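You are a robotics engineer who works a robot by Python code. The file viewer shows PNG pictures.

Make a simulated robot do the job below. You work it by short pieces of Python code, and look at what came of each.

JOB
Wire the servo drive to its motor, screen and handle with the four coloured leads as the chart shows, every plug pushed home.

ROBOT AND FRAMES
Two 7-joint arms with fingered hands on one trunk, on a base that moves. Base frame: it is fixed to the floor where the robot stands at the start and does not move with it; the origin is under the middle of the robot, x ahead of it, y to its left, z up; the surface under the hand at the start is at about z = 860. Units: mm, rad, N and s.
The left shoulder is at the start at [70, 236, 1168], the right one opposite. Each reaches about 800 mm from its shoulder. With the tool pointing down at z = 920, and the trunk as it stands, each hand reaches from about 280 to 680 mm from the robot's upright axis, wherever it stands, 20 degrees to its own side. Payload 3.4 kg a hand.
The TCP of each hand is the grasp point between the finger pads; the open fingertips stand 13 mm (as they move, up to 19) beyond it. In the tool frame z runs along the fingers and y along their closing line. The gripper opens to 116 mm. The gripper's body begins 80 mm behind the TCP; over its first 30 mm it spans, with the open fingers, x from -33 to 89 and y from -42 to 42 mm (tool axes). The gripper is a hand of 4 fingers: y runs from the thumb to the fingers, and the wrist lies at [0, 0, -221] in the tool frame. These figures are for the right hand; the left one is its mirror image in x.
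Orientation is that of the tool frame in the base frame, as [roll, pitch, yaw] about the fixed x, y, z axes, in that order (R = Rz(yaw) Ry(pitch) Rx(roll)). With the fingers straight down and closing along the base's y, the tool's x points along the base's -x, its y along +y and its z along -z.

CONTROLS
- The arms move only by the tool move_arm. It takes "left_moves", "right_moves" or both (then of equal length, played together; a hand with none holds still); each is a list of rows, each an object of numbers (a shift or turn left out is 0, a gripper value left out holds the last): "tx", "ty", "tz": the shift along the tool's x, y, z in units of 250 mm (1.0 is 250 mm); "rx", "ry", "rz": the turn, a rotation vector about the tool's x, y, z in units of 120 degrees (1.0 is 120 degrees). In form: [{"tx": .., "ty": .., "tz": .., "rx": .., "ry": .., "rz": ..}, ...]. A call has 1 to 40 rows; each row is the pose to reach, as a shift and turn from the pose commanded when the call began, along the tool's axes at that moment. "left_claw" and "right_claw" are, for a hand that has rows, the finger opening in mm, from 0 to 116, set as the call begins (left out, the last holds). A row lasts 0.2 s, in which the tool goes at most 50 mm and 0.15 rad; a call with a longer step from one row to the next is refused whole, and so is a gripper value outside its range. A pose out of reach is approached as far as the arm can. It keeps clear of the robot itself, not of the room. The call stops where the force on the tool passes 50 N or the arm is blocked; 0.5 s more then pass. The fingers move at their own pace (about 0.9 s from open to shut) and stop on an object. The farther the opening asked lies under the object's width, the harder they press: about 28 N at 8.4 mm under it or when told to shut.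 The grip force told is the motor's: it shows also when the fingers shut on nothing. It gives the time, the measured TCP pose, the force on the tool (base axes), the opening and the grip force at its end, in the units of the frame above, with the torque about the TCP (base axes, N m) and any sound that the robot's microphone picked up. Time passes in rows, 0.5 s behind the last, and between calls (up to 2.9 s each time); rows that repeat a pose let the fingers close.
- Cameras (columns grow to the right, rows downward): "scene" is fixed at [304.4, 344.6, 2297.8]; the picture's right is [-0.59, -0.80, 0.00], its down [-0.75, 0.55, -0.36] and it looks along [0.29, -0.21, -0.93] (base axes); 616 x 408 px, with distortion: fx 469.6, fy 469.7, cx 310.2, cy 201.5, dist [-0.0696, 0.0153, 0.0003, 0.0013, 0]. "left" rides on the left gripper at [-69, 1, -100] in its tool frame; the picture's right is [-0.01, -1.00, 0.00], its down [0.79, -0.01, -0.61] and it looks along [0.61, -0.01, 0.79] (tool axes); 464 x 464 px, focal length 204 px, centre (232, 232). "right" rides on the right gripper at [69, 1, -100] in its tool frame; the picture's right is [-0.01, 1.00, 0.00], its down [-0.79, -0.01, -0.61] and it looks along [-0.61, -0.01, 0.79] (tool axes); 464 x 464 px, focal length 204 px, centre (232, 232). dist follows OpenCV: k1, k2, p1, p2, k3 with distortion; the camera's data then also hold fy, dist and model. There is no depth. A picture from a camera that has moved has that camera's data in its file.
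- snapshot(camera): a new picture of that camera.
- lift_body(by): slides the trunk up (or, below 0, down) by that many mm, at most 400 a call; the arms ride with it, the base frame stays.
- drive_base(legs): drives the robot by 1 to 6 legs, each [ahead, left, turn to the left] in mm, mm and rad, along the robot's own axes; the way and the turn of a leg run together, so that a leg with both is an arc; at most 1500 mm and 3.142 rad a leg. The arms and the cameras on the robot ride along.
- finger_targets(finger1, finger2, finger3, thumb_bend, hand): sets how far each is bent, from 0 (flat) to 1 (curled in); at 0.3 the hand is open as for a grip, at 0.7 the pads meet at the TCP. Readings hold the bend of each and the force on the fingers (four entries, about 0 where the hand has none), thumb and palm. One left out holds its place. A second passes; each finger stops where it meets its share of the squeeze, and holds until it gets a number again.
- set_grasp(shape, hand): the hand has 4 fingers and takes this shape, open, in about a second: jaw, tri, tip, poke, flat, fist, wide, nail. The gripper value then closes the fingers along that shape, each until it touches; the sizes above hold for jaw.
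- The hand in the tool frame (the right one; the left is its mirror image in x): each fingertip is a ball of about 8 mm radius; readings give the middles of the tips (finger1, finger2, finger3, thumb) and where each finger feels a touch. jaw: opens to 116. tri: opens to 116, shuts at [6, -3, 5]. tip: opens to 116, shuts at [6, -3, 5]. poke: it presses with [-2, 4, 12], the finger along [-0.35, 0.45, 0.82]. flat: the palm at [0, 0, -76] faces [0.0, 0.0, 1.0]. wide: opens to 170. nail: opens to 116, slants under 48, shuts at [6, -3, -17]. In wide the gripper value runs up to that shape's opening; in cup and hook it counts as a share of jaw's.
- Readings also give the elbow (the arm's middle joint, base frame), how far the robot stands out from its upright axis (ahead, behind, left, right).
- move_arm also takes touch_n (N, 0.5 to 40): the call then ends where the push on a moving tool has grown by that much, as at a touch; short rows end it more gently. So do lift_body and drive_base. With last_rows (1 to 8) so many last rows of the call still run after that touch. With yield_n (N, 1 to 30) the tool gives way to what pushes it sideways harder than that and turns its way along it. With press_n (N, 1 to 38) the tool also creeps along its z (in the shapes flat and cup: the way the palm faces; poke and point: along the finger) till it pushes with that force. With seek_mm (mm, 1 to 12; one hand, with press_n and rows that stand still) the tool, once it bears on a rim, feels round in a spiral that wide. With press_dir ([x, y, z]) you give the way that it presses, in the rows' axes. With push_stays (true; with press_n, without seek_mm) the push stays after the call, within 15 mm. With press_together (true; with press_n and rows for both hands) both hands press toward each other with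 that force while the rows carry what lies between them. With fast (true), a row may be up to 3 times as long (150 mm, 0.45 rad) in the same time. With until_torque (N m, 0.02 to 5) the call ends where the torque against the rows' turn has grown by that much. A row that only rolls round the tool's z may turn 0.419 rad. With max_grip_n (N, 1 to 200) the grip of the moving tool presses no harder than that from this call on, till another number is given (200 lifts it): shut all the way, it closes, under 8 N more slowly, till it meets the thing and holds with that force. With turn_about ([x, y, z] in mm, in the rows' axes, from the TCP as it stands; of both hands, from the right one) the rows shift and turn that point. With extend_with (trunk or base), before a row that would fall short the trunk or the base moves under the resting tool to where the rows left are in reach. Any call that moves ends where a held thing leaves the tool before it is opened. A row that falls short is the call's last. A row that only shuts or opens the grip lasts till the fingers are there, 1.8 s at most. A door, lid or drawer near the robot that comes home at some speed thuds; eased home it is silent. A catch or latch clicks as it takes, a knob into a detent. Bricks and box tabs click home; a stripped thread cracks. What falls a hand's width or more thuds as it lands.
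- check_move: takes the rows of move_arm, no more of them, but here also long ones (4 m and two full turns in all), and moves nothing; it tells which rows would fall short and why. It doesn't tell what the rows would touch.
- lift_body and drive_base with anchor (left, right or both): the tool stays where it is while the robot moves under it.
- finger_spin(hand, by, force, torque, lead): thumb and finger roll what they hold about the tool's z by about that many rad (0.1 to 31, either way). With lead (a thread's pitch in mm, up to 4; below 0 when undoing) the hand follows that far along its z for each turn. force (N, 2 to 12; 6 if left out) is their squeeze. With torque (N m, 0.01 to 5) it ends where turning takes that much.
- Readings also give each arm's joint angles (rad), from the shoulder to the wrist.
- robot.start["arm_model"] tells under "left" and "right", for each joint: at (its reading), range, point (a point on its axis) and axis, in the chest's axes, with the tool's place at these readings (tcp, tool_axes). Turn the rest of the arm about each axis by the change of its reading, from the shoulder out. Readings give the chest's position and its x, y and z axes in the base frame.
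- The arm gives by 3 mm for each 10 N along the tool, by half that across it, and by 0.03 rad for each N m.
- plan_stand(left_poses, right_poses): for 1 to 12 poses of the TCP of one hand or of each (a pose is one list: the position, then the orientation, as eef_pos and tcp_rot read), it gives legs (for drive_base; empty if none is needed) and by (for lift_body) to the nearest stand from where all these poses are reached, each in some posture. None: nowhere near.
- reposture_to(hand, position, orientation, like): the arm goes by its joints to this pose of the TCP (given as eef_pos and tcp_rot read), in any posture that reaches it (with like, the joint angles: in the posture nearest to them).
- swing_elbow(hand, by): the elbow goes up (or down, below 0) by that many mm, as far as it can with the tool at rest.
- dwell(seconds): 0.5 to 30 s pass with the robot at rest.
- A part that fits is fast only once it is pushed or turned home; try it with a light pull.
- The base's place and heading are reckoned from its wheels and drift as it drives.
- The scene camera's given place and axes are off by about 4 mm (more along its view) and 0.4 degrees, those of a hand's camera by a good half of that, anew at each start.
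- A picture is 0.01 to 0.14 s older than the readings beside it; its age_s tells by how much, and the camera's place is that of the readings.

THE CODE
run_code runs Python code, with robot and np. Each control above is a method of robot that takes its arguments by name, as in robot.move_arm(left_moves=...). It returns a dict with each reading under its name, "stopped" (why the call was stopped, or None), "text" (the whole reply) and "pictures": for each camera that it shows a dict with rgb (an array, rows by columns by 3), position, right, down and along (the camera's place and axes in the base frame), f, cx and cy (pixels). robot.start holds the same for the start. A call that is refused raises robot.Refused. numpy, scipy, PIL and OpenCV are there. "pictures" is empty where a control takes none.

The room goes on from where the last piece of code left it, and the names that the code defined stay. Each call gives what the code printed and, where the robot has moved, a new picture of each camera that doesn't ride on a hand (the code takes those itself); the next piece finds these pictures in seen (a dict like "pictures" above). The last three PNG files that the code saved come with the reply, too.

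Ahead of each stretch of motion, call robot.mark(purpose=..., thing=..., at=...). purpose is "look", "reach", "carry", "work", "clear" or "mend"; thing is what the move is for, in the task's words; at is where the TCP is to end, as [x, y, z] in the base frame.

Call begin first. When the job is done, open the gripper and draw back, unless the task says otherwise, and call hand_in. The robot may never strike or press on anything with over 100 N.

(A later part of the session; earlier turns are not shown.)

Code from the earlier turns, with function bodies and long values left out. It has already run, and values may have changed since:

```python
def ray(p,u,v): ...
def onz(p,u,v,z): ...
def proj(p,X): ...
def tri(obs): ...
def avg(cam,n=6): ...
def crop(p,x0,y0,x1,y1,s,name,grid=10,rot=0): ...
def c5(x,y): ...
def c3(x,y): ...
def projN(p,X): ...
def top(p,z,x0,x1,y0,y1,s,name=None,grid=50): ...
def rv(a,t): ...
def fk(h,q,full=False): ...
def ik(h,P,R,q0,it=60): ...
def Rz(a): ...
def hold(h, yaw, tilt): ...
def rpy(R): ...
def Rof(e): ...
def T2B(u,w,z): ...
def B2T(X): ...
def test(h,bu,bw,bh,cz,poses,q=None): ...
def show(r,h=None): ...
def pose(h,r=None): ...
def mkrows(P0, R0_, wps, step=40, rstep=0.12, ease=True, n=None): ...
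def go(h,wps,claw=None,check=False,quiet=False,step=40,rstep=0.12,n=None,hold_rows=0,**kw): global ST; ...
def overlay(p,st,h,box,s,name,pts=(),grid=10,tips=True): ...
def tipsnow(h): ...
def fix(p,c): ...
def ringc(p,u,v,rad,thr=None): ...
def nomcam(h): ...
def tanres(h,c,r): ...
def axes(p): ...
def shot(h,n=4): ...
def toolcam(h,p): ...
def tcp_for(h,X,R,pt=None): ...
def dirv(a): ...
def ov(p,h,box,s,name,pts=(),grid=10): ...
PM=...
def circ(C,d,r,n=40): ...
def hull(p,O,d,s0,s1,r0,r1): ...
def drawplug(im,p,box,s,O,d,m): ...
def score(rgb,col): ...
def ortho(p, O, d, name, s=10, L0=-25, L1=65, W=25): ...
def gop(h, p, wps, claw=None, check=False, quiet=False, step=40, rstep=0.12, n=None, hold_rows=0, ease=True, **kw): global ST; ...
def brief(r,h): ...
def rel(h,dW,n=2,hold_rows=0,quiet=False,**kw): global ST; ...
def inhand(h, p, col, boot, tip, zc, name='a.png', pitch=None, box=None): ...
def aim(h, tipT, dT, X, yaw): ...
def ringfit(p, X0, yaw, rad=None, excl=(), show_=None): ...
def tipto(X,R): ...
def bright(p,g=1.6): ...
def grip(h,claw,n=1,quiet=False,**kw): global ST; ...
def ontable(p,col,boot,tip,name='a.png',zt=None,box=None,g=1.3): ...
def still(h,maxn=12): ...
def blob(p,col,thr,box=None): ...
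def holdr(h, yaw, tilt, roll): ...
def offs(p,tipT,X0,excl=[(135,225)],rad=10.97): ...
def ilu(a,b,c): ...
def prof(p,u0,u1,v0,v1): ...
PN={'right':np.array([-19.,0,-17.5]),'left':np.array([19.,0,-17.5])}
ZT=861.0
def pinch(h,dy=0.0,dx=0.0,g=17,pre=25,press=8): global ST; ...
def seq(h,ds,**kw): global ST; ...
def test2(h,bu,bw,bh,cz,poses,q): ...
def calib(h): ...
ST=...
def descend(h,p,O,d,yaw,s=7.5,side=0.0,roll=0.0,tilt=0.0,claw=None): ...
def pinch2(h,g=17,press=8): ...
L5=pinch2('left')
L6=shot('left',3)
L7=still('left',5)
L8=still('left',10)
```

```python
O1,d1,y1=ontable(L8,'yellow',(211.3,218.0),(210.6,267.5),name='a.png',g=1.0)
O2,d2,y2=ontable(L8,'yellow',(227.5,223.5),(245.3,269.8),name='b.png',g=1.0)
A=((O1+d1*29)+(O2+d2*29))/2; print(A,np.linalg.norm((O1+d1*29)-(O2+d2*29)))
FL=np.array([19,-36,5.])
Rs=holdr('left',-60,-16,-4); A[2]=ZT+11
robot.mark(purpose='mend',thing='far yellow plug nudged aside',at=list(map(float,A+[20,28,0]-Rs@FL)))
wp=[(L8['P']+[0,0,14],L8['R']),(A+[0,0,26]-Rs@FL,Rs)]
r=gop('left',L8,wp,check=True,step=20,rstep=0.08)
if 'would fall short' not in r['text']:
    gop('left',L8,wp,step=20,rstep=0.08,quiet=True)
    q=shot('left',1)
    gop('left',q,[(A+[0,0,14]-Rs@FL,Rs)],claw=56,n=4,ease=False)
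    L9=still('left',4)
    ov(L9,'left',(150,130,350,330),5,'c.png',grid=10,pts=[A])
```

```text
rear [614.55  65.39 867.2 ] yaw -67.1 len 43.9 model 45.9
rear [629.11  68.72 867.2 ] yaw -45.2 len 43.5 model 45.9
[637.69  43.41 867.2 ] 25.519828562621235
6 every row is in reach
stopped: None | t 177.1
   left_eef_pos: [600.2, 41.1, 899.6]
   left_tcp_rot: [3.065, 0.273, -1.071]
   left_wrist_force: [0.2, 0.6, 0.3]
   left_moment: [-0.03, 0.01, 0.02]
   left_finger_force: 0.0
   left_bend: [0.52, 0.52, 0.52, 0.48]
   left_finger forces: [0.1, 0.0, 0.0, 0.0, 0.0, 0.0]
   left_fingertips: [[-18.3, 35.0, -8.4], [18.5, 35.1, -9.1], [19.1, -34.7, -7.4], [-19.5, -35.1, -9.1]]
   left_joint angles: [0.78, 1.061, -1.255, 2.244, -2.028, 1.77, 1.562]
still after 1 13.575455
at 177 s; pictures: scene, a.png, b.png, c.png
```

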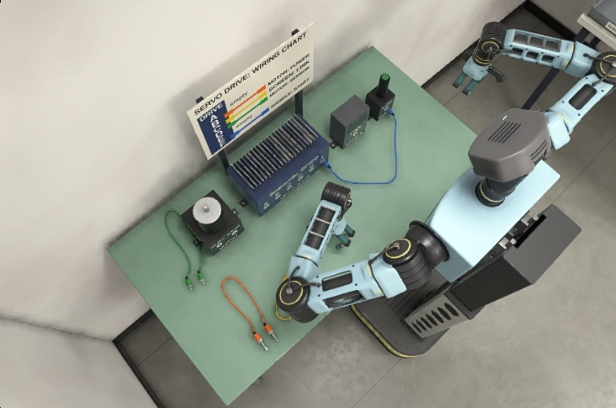

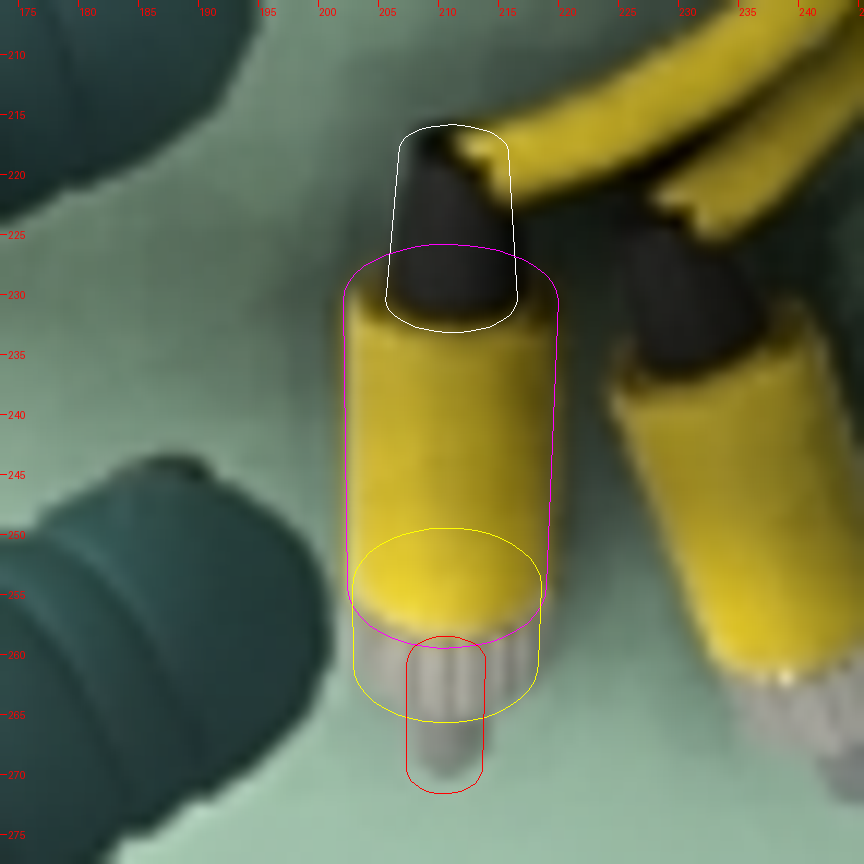

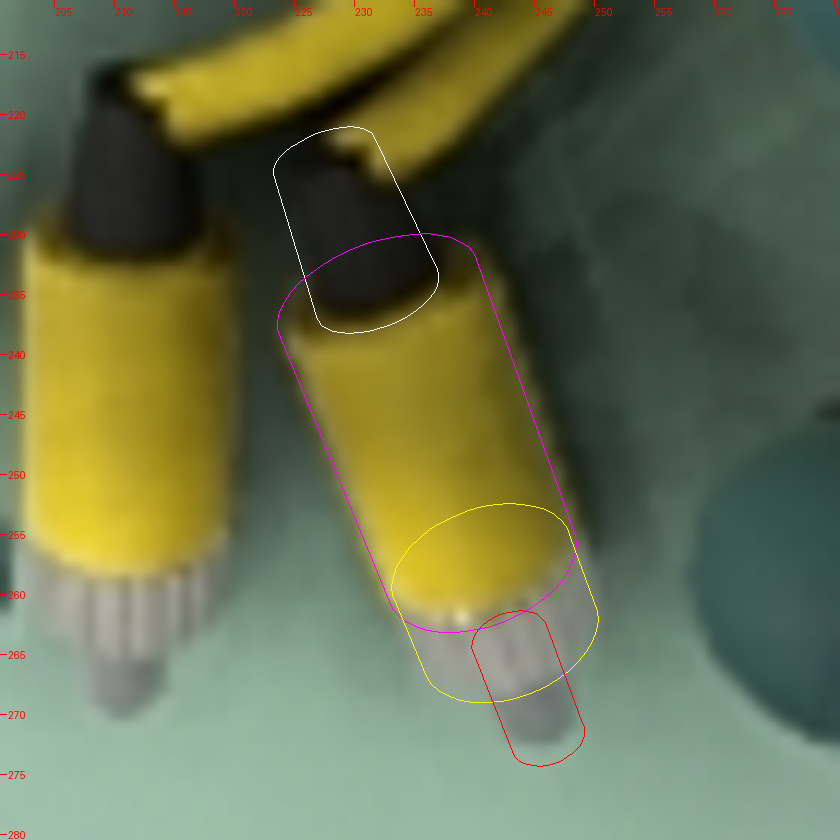

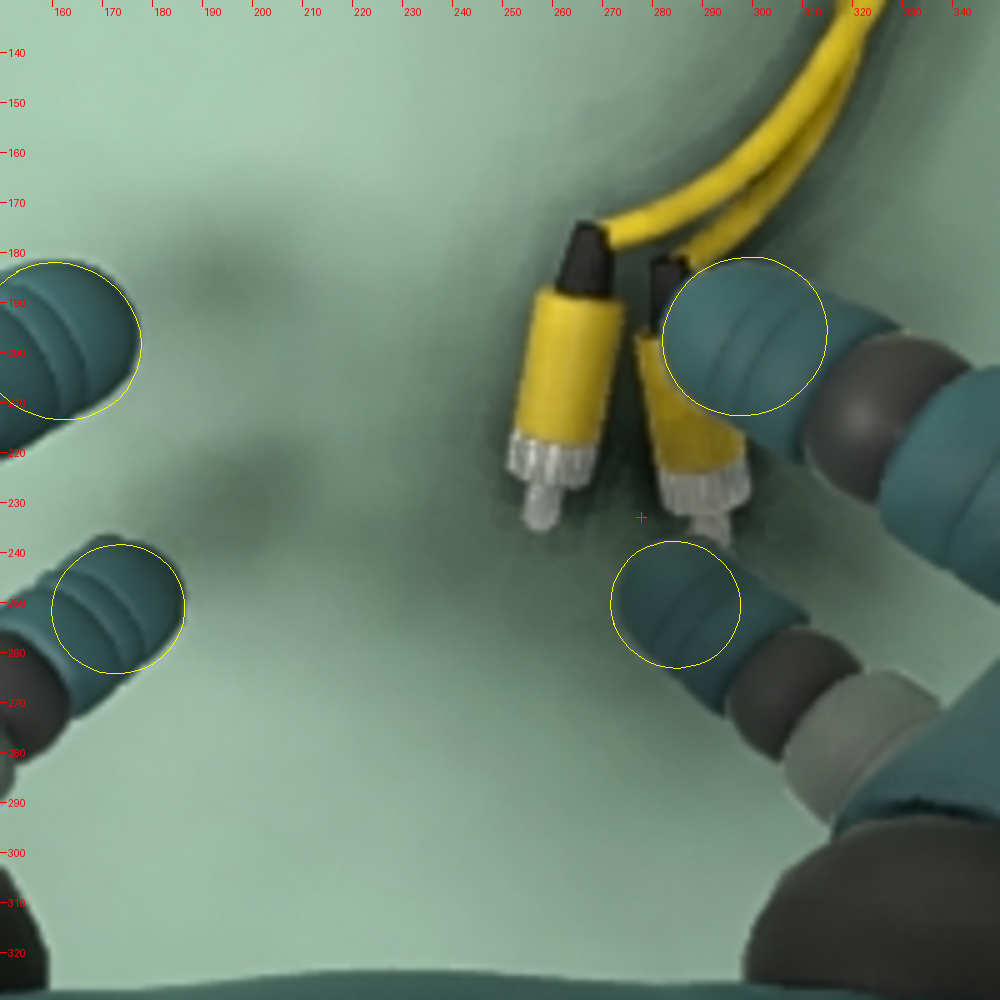

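```python
PM['yellow'].update(Lb=9.4,L=20.4,Lc=6.1,Lp=8.6,r=6.05)
a_=onz(L9,257.8,231,867); b_=onz(L9,291.5,236,867); A=(a_+b_)/2; print(a_,b_,A); A[2]=ZT+10
FL=np.array([19,-48,5.]); Rs=L9['R']
gop('left',L9,[(A+[0,0,15]-Rs@FL,Rs)],claw=80,n=3,ease=False,hold_rows=1)
L10=shot('left',1); L10=shot('left',2); FL=np.array(ST['left_fingertips'][2]); print(FL,L10['P']+L10['R']@FL)
ov(L10,'left',(220,130,380,300),6,'c.png',grid=10,pts=[A])
```

```text
[625.41  35.47 867.  ] [649.73  45.67 867.  ] [637.57  40.57 867.  ]
stopped: None | t 178.1
   left_eef_pos: [588.6, 30.8, 901.8]
   left_tcp_rot: [3.065, 0.272, -1.071]
   left_wrist_force: [0.8, -0.3, 0.3]
   left_moment: [0.01, -0.01, 0.01]
   left_finger_force: 0.1
   left_bend: [0.42, 0.42, 0.42, 0.43]
   left_finger forces: [0.1, 0.0, 0.0, 0.0, 0.1, 0.0]
   left_fingertips: [[-19.2, 47.6, 4.6], [19.3, 47.8, 4.1], [18.5, -47.7, 4.9], [-19.4, -48.2, 3.7]]
   left_joint angles: [0.771, 1.044, -1.262, 2.281, -2.037, 1.785, 1.613]
[ 18.5 -47.7   4.9] [638.05  40.34 886.71]
at 178 s; pictures: scene, c.png
```

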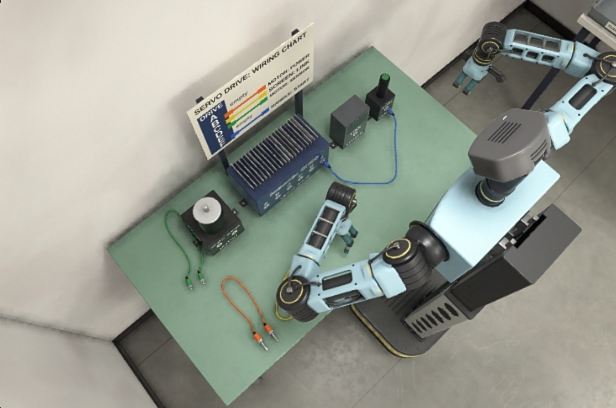

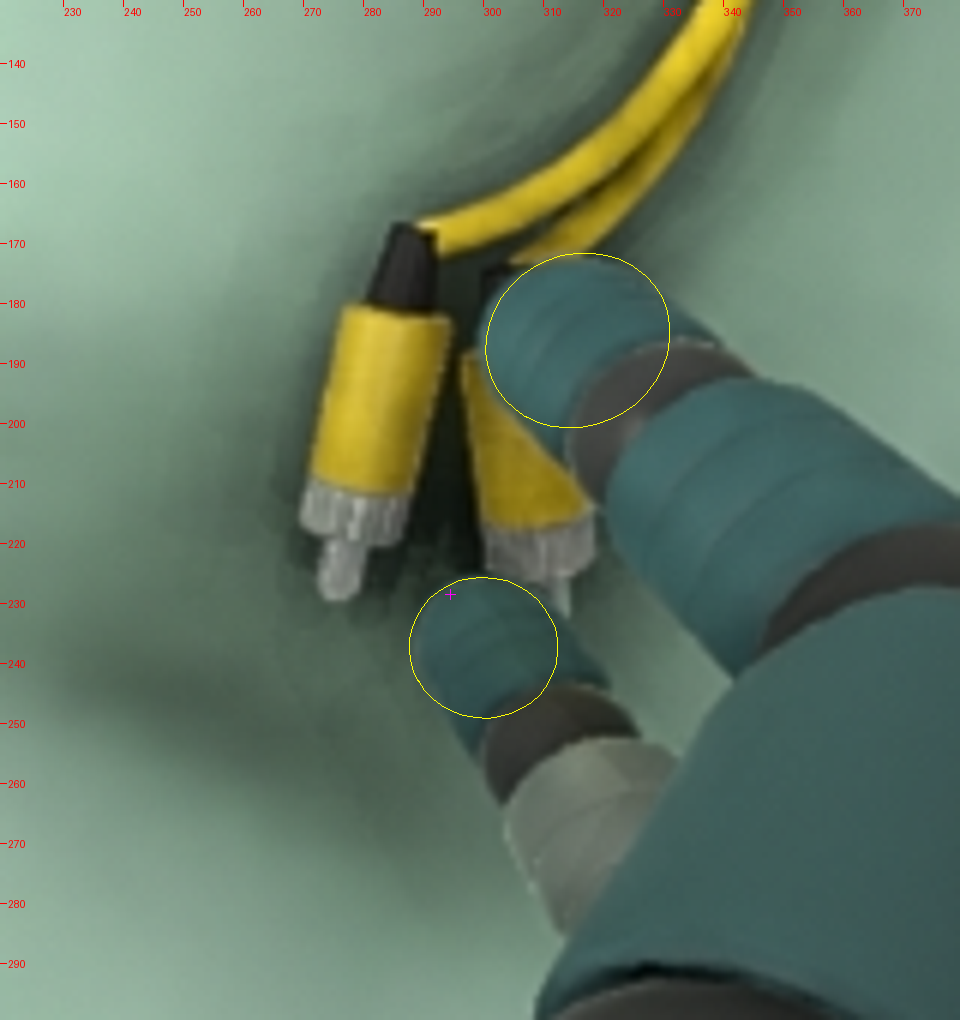

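```python
zz=872.0
pts=[[637.8,40.5,zz],[632.5,61,zz],[640,66.5,zz],[661,74,zz]]
gop('left',L10,[(np.array(p)-Rs@FL,Rs) for p in pts],step=4.5,ease=False,touch_n=4)
L11=still('left',6)
ov(L11,'left',(170,120,400,320),5,'c.png',grid=10)
```

```text
stopped: None | t 181.6
   left_eef_pos: [612.7, 62.4, 886.1]
   left_tcp_rot: [3.068, 0.278, -1.064]
   left_wrist_force: [0.2, 0.1, 0.5]
   left_moment: [0.01, -0.01, 0.01]
   left_finger_force: 0.1
   left_bend: [0.42, 0.42, 0.42, 0.43]
   left_finger forces: [0.1, 0.0, 0.1, 0.0, 0.1, 0.0]
   left_fingertips: [[-19.2, 47.6, 4.6], [19.3, 47.8, 4.1], [18.5, -47.7, 4.9], [-19.4, -48.2, 3.7]]
   left_joint angles: [0.77, 1.087, -1.25, 2.171, -2.046, 1.724, 1.482]
still after 1 1.7738342
at 182 s; pictures: scene, c.png
```

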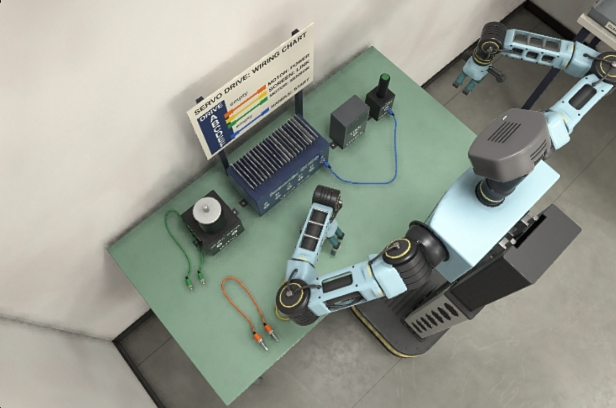

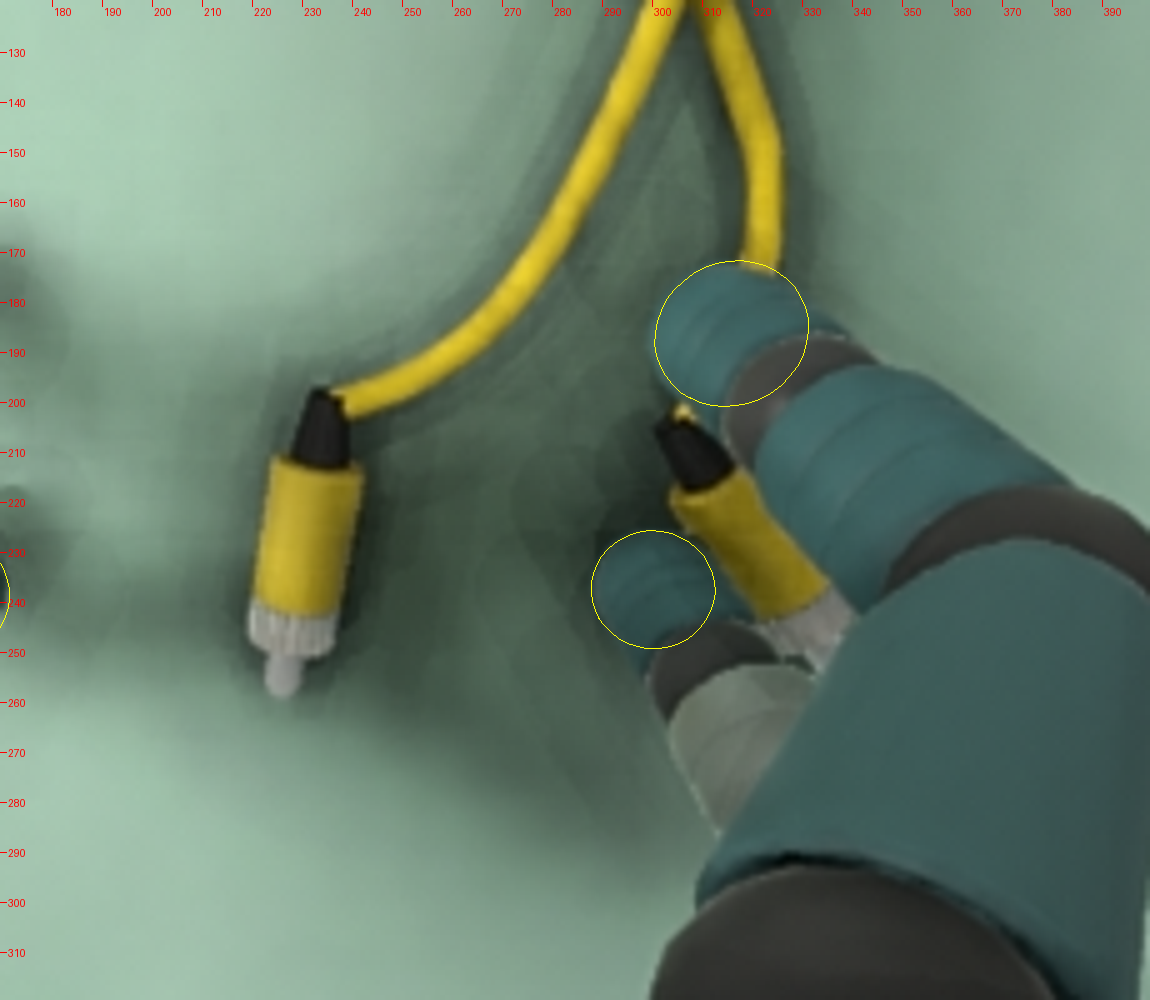

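```python
import inspect
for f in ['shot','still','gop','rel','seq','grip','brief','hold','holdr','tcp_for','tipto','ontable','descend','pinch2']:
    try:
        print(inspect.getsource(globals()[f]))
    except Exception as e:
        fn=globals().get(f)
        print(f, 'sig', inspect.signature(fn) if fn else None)
p=still('left'); L12=p
crop(bright(p,1.3),0,0,464,464,2,'a.png',grid=20)
s=avg('scene'); crop(s,0,0,616,408,2,'b.png',grid=20)
```

```text
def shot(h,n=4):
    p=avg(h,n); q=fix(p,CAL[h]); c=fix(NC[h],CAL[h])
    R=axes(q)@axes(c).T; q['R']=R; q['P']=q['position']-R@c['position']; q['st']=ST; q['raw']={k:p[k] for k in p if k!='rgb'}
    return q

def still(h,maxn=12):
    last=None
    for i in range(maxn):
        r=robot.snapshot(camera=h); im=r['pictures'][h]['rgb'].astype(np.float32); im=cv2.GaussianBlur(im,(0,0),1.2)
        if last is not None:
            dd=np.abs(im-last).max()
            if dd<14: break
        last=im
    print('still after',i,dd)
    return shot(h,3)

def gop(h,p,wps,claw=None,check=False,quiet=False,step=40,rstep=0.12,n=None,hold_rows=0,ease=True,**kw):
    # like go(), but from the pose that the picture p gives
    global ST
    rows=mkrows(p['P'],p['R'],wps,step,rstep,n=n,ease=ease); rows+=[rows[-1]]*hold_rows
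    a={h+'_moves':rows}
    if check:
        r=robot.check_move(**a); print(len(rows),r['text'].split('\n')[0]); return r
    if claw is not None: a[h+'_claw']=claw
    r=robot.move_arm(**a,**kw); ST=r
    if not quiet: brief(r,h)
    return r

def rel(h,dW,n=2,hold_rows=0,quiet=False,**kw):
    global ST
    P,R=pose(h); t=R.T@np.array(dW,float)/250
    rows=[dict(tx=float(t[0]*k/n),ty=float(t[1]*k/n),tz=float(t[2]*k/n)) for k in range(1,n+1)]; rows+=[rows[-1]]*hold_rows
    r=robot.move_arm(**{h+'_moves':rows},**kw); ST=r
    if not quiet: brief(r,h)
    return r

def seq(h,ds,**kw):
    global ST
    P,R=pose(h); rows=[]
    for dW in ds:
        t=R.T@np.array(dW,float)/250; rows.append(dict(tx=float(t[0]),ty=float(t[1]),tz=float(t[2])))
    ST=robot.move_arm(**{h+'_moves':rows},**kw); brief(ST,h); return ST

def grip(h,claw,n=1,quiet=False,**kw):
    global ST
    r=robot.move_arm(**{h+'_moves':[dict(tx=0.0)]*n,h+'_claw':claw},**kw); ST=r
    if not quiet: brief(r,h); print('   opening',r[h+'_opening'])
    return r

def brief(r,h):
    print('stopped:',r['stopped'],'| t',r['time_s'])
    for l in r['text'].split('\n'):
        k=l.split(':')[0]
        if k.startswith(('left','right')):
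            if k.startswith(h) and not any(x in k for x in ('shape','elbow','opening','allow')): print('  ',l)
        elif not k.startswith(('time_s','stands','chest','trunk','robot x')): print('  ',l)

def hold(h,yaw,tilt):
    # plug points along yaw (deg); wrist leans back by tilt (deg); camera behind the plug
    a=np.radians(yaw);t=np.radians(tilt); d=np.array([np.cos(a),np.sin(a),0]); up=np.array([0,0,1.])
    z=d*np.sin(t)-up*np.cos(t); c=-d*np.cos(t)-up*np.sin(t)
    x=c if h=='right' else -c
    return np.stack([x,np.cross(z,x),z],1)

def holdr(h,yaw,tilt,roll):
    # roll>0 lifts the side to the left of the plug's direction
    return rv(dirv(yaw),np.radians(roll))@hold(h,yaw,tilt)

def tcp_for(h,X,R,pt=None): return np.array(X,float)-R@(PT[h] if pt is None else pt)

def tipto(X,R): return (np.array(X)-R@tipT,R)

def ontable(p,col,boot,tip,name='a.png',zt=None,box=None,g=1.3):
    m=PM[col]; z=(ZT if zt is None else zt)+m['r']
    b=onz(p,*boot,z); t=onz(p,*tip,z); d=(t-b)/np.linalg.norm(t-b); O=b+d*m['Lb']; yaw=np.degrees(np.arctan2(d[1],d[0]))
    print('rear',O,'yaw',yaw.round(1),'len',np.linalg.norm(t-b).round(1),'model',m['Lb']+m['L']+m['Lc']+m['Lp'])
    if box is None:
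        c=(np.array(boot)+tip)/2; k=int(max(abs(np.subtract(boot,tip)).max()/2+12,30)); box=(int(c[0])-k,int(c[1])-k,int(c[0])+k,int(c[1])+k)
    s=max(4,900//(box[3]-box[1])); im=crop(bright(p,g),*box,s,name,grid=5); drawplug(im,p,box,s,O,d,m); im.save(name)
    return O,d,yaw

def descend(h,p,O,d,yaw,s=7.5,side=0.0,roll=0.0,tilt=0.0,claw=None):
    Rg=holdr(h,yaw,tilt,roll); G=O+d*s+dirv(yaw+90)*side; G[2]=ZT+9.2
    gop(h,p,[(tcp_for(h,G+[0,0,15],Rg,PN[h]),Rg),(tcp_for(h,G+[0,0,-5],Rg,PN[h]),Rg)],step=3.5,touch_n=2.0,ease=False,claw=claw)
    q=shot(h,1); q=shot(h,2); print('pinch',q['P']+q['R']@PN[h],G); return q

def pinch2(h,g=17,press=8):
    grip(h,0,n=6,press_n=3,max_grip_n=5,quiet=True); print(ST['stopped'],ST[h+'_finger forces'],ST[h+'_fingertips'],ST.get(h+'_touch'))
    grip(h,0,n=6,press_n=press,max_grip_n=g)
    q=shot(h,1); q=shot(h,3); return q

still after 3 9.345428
at 182 s; pictures: a.png, b.png
```

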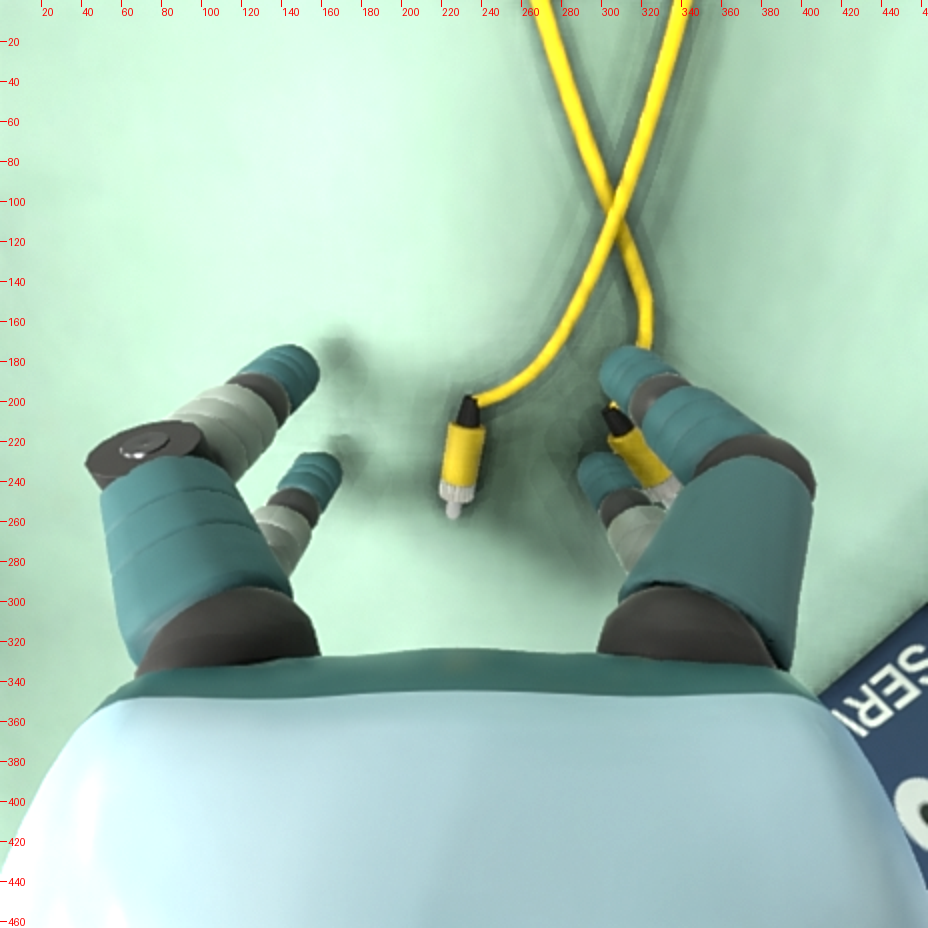

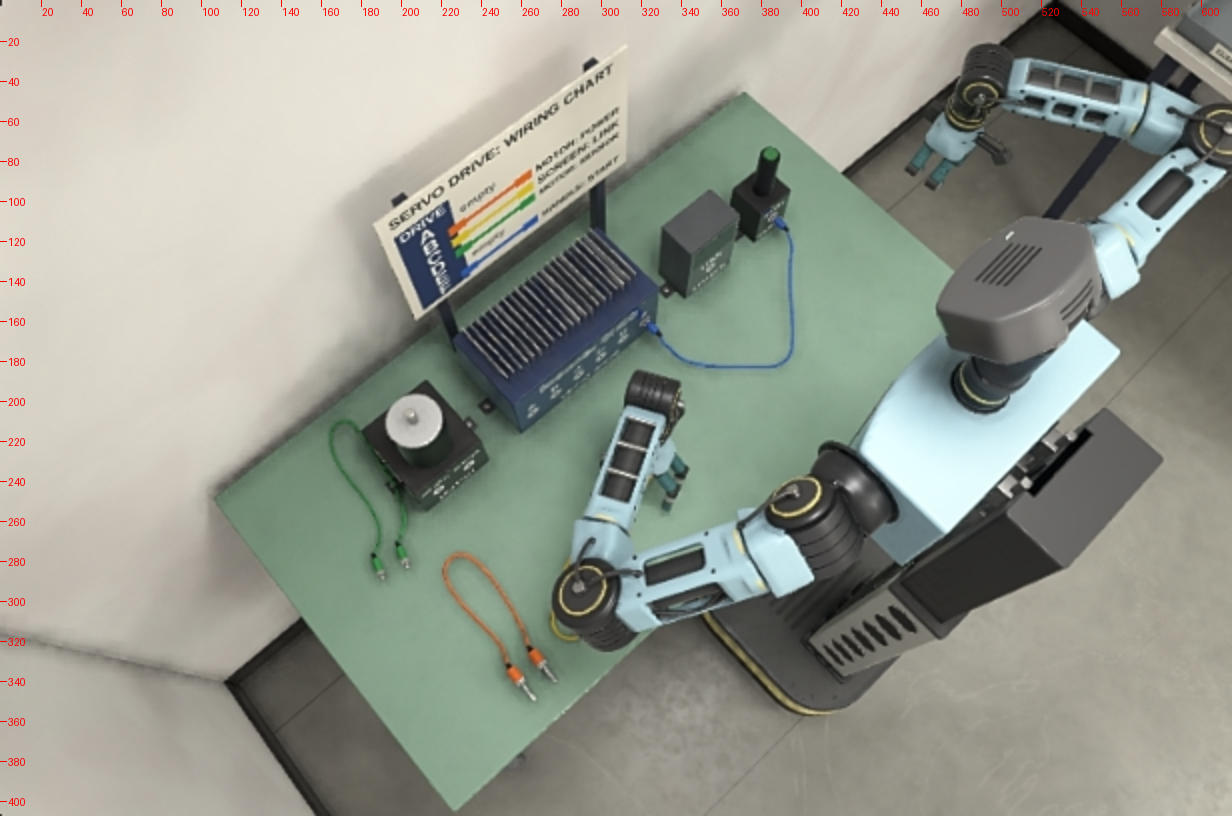

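```python
O,d,yaw=ontable(L12,'yellow',(234,198),(226,258))
top(bright(L12,1.3),ZT+2,520,740,-20,220,4,'b.png',grid=20)
for px in [(240,199),(255,193),(268,182),(280,163),(292,137),(305,105)]:
    X=onz(L12,*px,ZT+2); G=O+d*7; print(px,X, ((X-G)@d).round(1), ((X-G)@dirv(yaw+90)).round(1))
```

```text
rear [611.03  63.71 867.05] yaw -66.7 len 45.9 model 44.5
(240, 199) [611.43  73.05 863.  ] -15.4 4.1
(255, 193) [617.95  81.86 863.  ] -20.9 13.5
(268, 182) [621.29  92.42 863.  ] -29.3 20.8
(280, 163) [621.08 106.18 863.  ] -42.0 26.0
(292, 137) [618.52 122.15 863.  ] -57.7 30.0
(305, 105) [614.8  139.43 863.  ] -75.0 33.5
at 182 s; pictures: a.png, b.png
```

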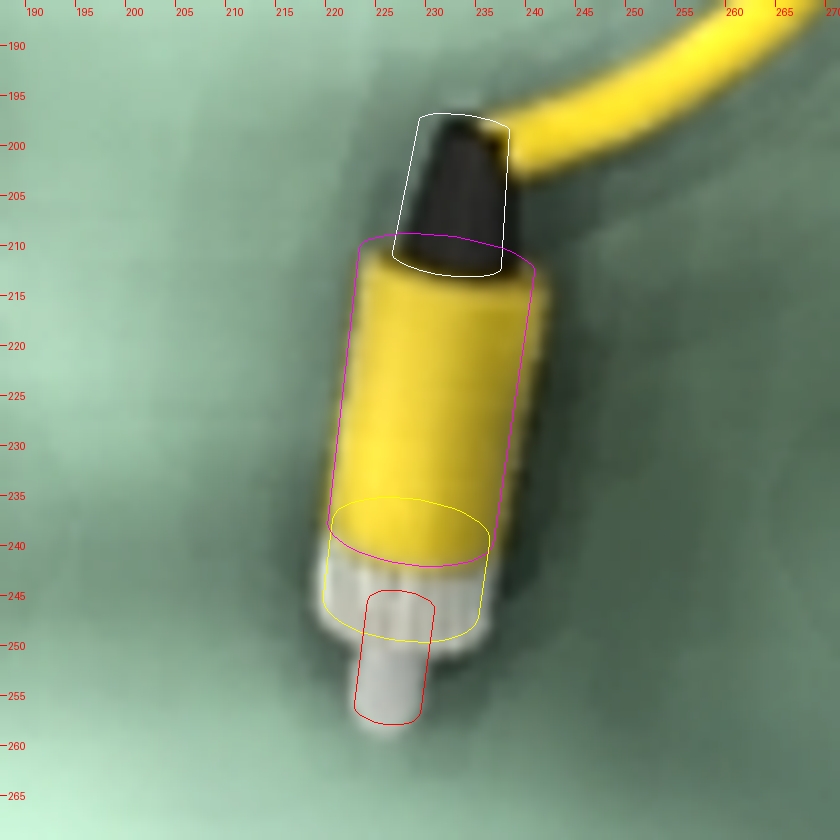

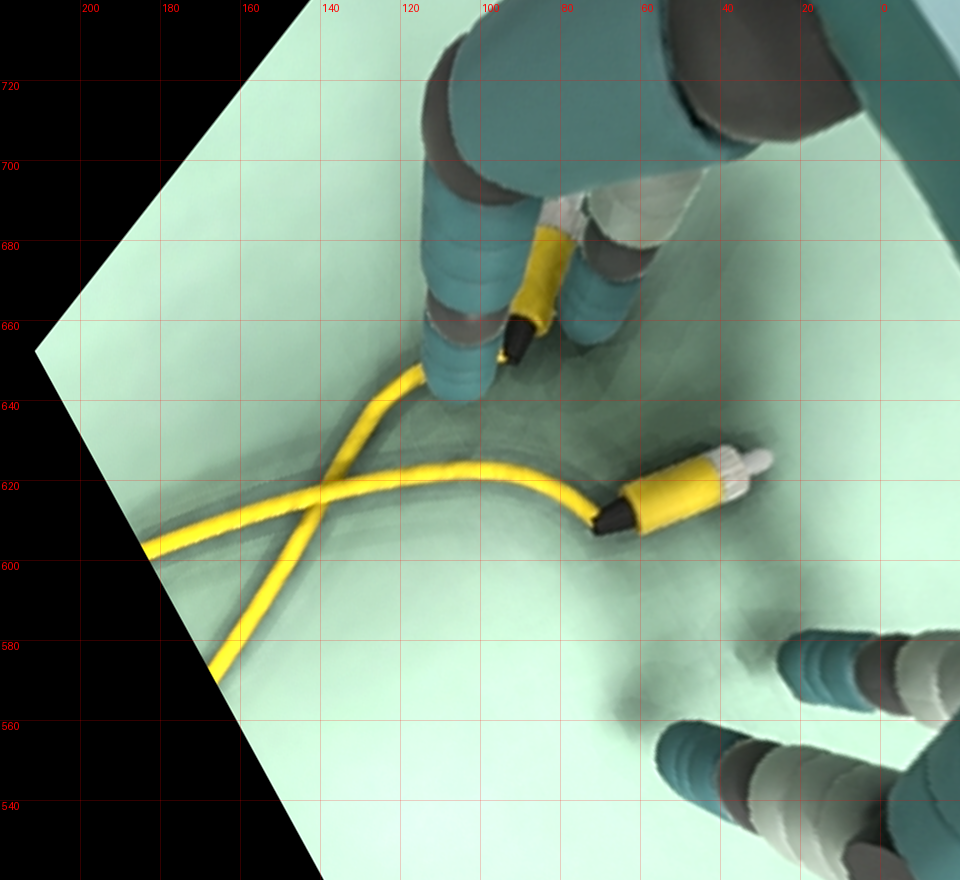

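```python
h='left'
Rg=holdr(h,yaw,0,0); G=O+d*7; G[2]=ZT+9.2
Ph=tcp_for(h,G+[0,0,28],Rg,PN[h]); print(Ph)
robot.mark(purpose='reach',thing='yellow lead, first plug',at=[float(x) for x in tcp_for(h,G,Rg,PN[h])])
Rm=holdr(h,-63,-9,-2)
gop(h,L12,[((L12['P']+Ph)/2+[0,0,9],Rm),(Ph,Rg)],claw=19,n=5,hold_rows=1)
L13=still(h)
ov(bright(L13,1.3),h,(150,120,350,320),5,'a.png')
```

```text
[606.28  74.73 880.7 ]
stopped: None | t 183.4
   left_eef_pos: [608.9, 74.7, 880.8]
   left_tcp_rot: [3.141, -0.003, -1.167]
   left_wrist_force: [-0.1, 0.0, 0.2]
   left_moment: [-0.04, 0.01, 0.02]
   left_finger_force: 0.0
   left_bend: [0.72, 0.72, 0.72, 0.48]
   left_finger forces: [0.1, 0.0, 0.0, 0.0, 0.1, 0.0]
   left_fingertips: [[-19.1, 14.0, -20.1], [18.8, 13.7, -19.4], [19.2, -14.4, -19.2], [-19.5, -15.6, -18.8]]
   left_joint angles: [0.667, 1.393, -1.218, 2.32, -2.059, 1.283, 1.279]
still after 1 6.563751
at 183 s; pictures: scene, a.png
```

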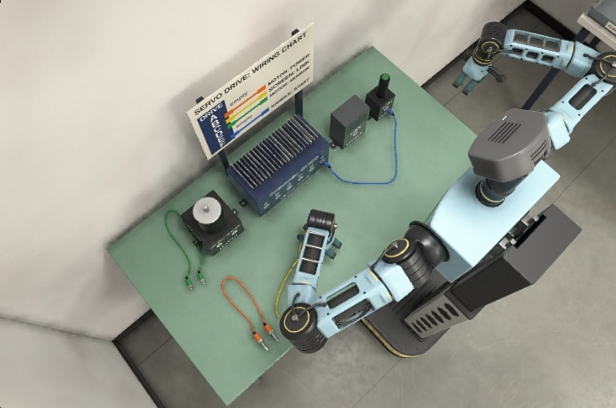

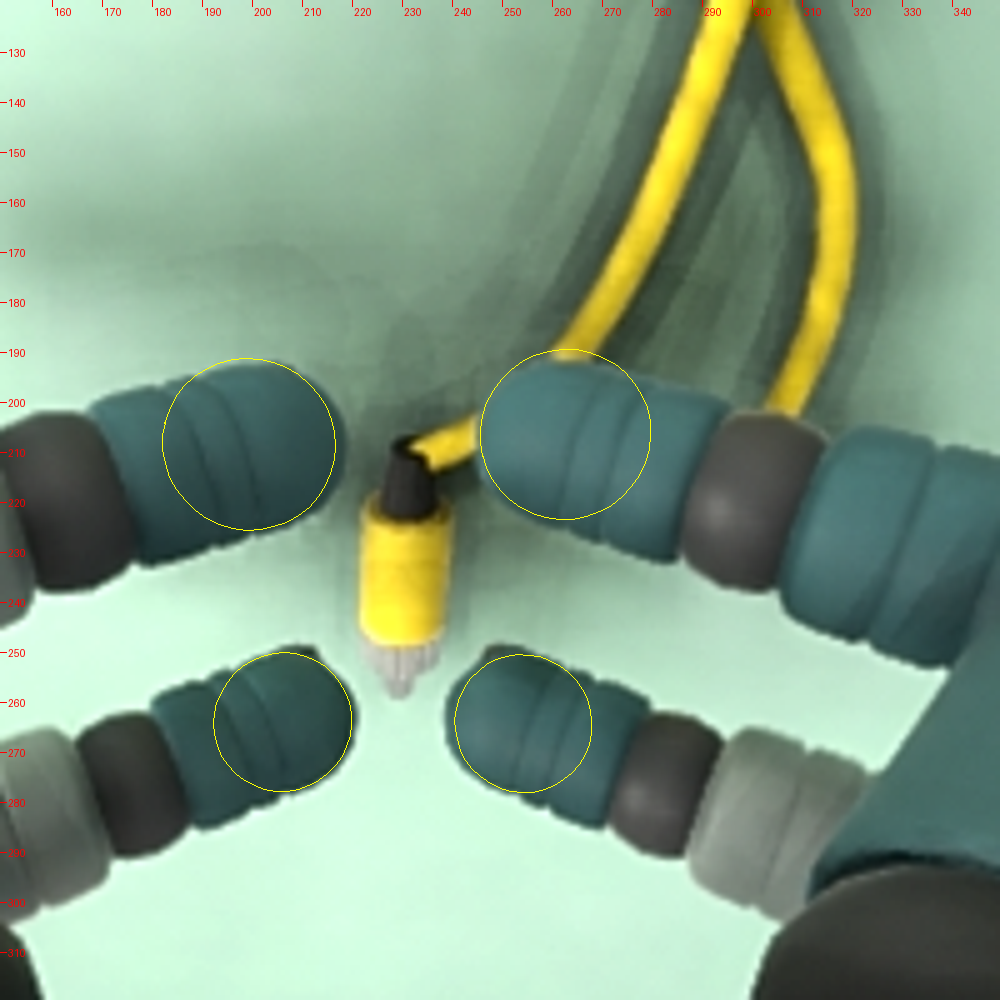

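```python
print(ST['left_opening'],L13['P'])
L13=still(h)
O,d,yaw=ontable(L13,'yellow',(231.5,208.5),(229.3,258))
ov(bright(L13,1.3),h,(150,120,350,320),5,'b.png')
top(bright(L13,1.3),ZT+2,540,720,0,180,5,'c.png',grid=20)
```

```text
16.7 [607.65  75.14 880.88]
still after 1 6.710037
rear [612.55  65.7  867.05] yaw -68.7 len 45.9 model 44.5
at 183 s; pictures: a.png, b.png, c.png
```

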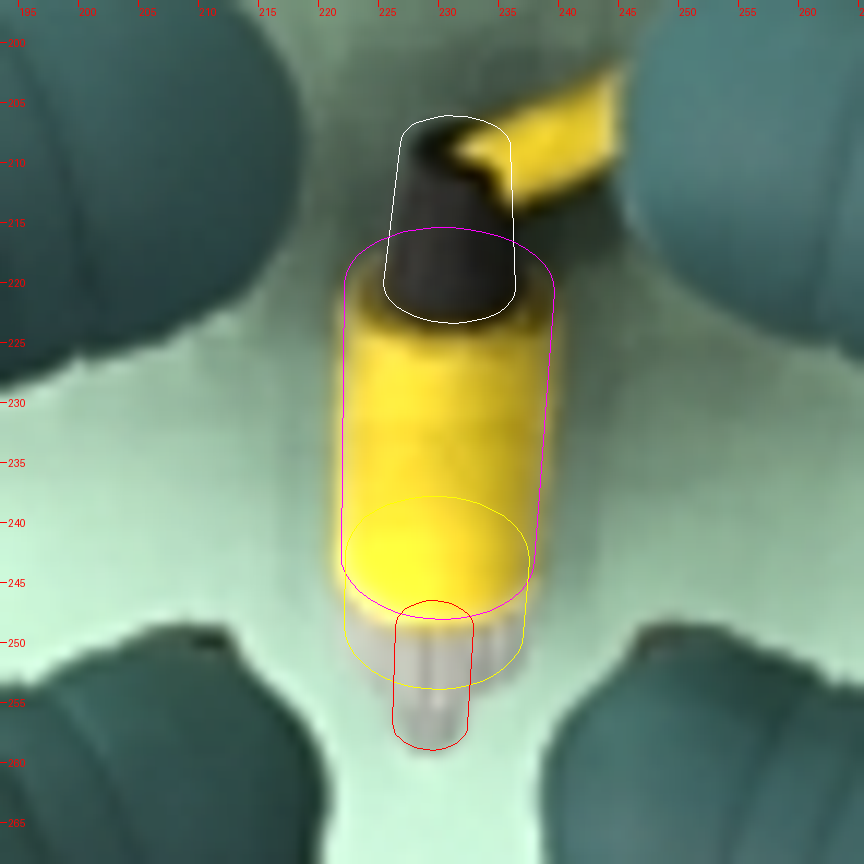

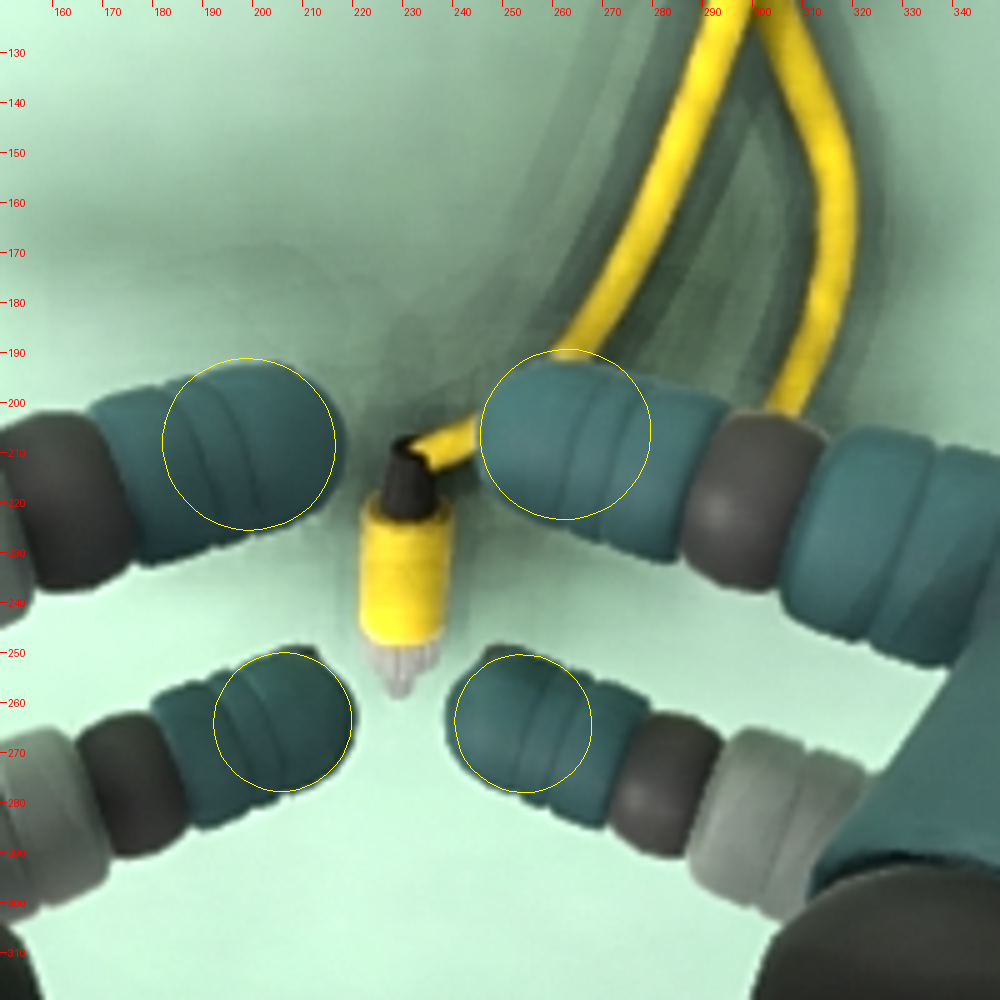

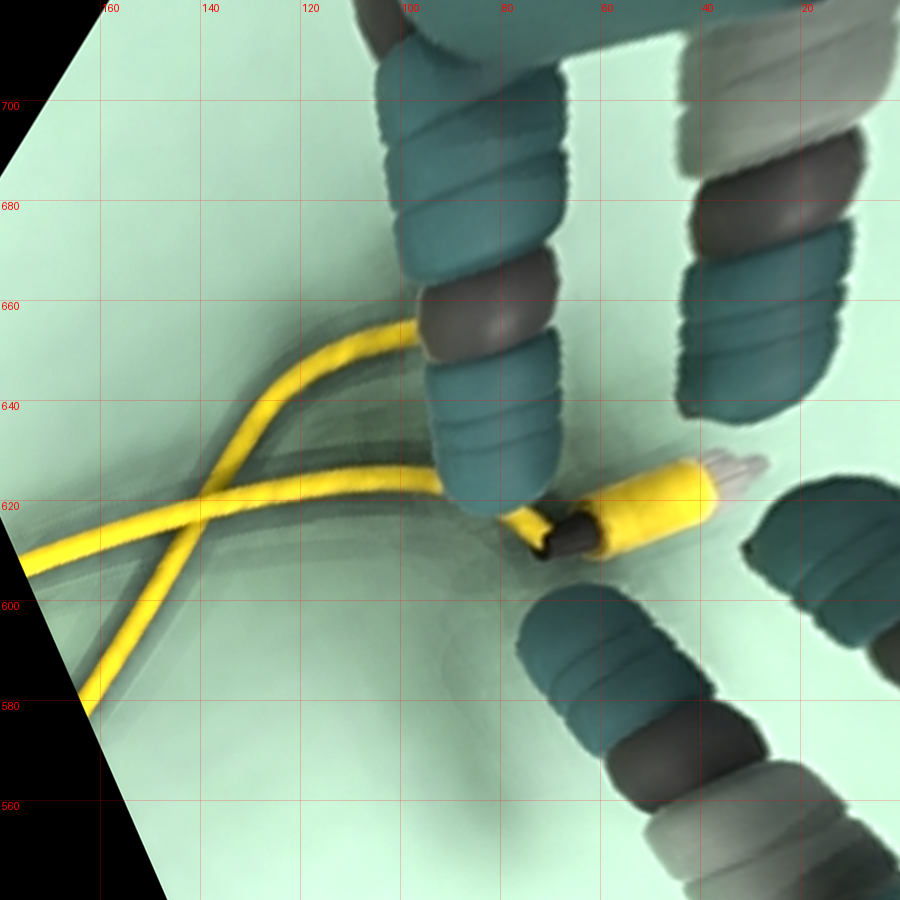

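```python
O,d,yaw=ontable(L13,'yellow',(231.3,209.3),(229.2,258))
L14=descend(h,L13,O,d,yaw,s=7,side=0.0,roll=0,tilt=-3,claw=22)
ov(bright(L14,1.4),h,(150,140,350,340),5,'a.png')
```

```text
rear [612.68  65.09 867.05] yaw -68.7 len 45.3 model 44.5
stopped: stopped in row 10 (left hand): the force on the tool changed by as much as was asked; the commanded pose now lies on the row's line, as far along as the tool got | t 186.1
   left_eef_pos: [608.8, 76.1, 853.2]
   left_tcp_rot: [3.136, 0.05, -1.2]
   left_wrist_force: [0.6, 0.1, 0.1]
   left_moment: [-0.03, -0.01, 0.02]
   left_finger_force: 0.1
   left_bend: [0.67, 0.67, 0.67, 0.48]
   left_finger forces: [0.0, 0.2, 0.4, 0.1, 0.1, 0.1]
   left_fingertips: [[-19.2, 19.2, -18.4], [19.2, 19.2, -17.5], [19.1, -18.8, -18.2], [-19.8, -19.2, -18.5]]
   left_touch: [-, -, [23.5, -17.2, -8.1], -]
   left_joint angles: [0.637, 1.302, -1.255, 2.241, -2.147, 1.314, 1.267]
   stopped in row 10 (left hand): the force on the tool changed by as much as was asked; the commanded pose now lies on the row's line, as far along as the tool got
pinch [615.67  57.97 869.57] [615.22  58.57 870.2 ]
at 188 s; pictures: scene, a.png
```

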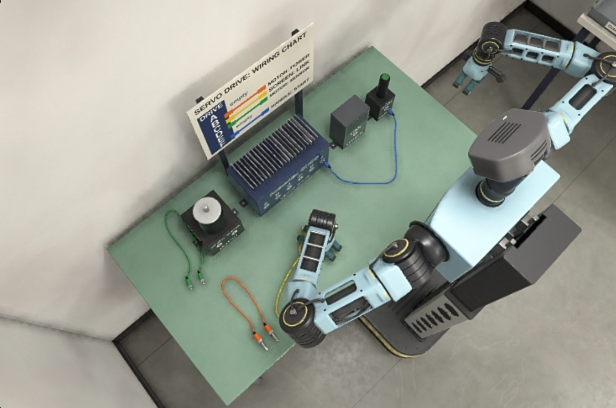

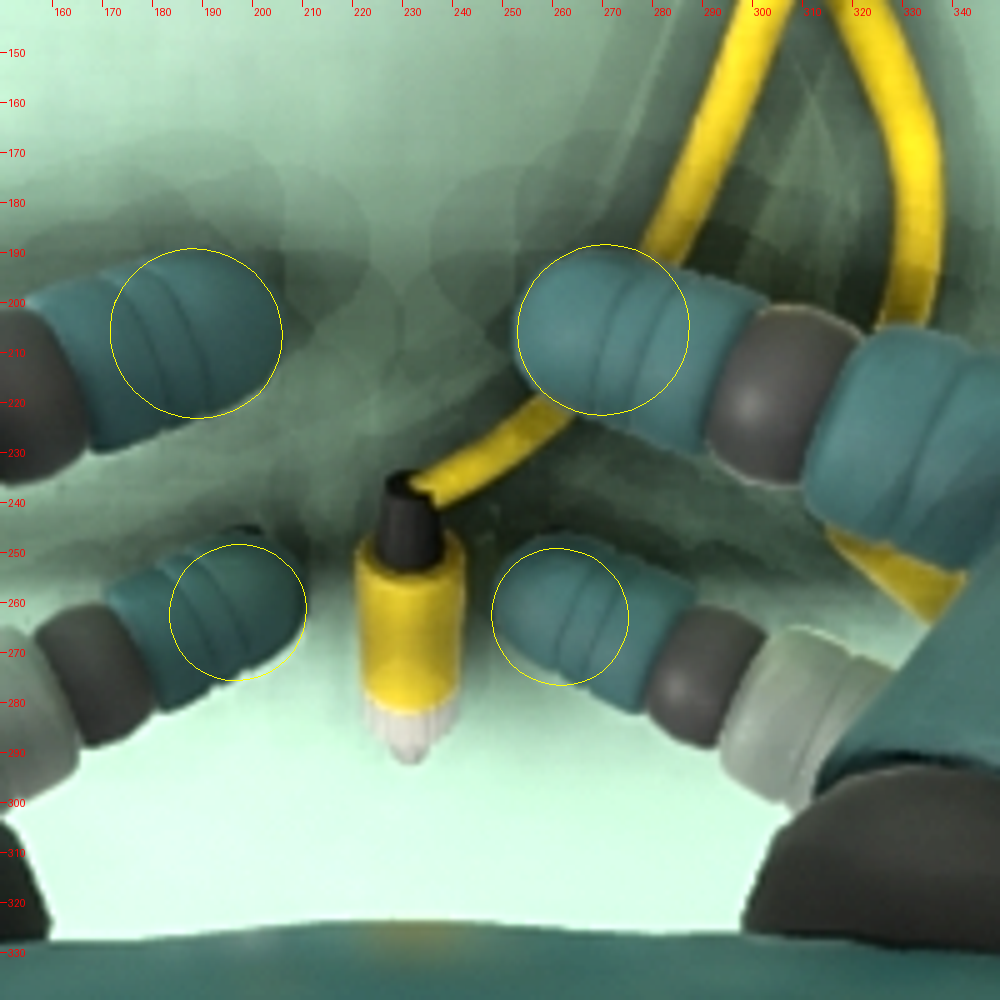

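```python
L15=pinch2(h,g=17,press=8)
ov(bright(L15,1.4),h,(150,140,350,340),5,'b.png')
```

```text
None [0.0, 5.9, 6.4, 0.0, 0.0, 0.1] [[-18.7, 6.1, -19.8], [18.5, 12.0, -18.4], [18.7, -12.1, -17.6], [-19.2, -6.2, -18.4]] [None, [18.6, 5.6, -15.6], [19.0, -7.7, -15.8], None]
stopped: None | t 195.3
   left_eef_pos: [608.9, 75.0, 850.9]
   left_tcp_rot: [3.136, 0.047, -1.198]
   left_wrist_force: [-0.4, 0.3, 7.7]
   left_mean force: [0.02, 0.68, 6.34]
   left_moment: [-0.14, -0.01, 0.01]
   left_finger_force: 17.4
   left_bend: [0.77, 0.74, 0.73, 0.55]
   left_finger forces: [0.1, 18.9, 18.3, 0.0, 0.0, 0.0]
   left_fingertips: [[-18.1, 4.0, -19.3], [18.3, 10.9, -18.8], [18.5, -11.1, -19.1], [-19.4, -4.4, -18.8]]
   left_touch: [-, [18.8, 5.3, -17.4], [18.6, -7.0, -17.4], -]
   left_joint angles: [0.632, 1.302, -1.255, 2.238, -2.149, 1.307, 1.265]
   opening 1.5
at 195 s; pictures: scene, b.png
```

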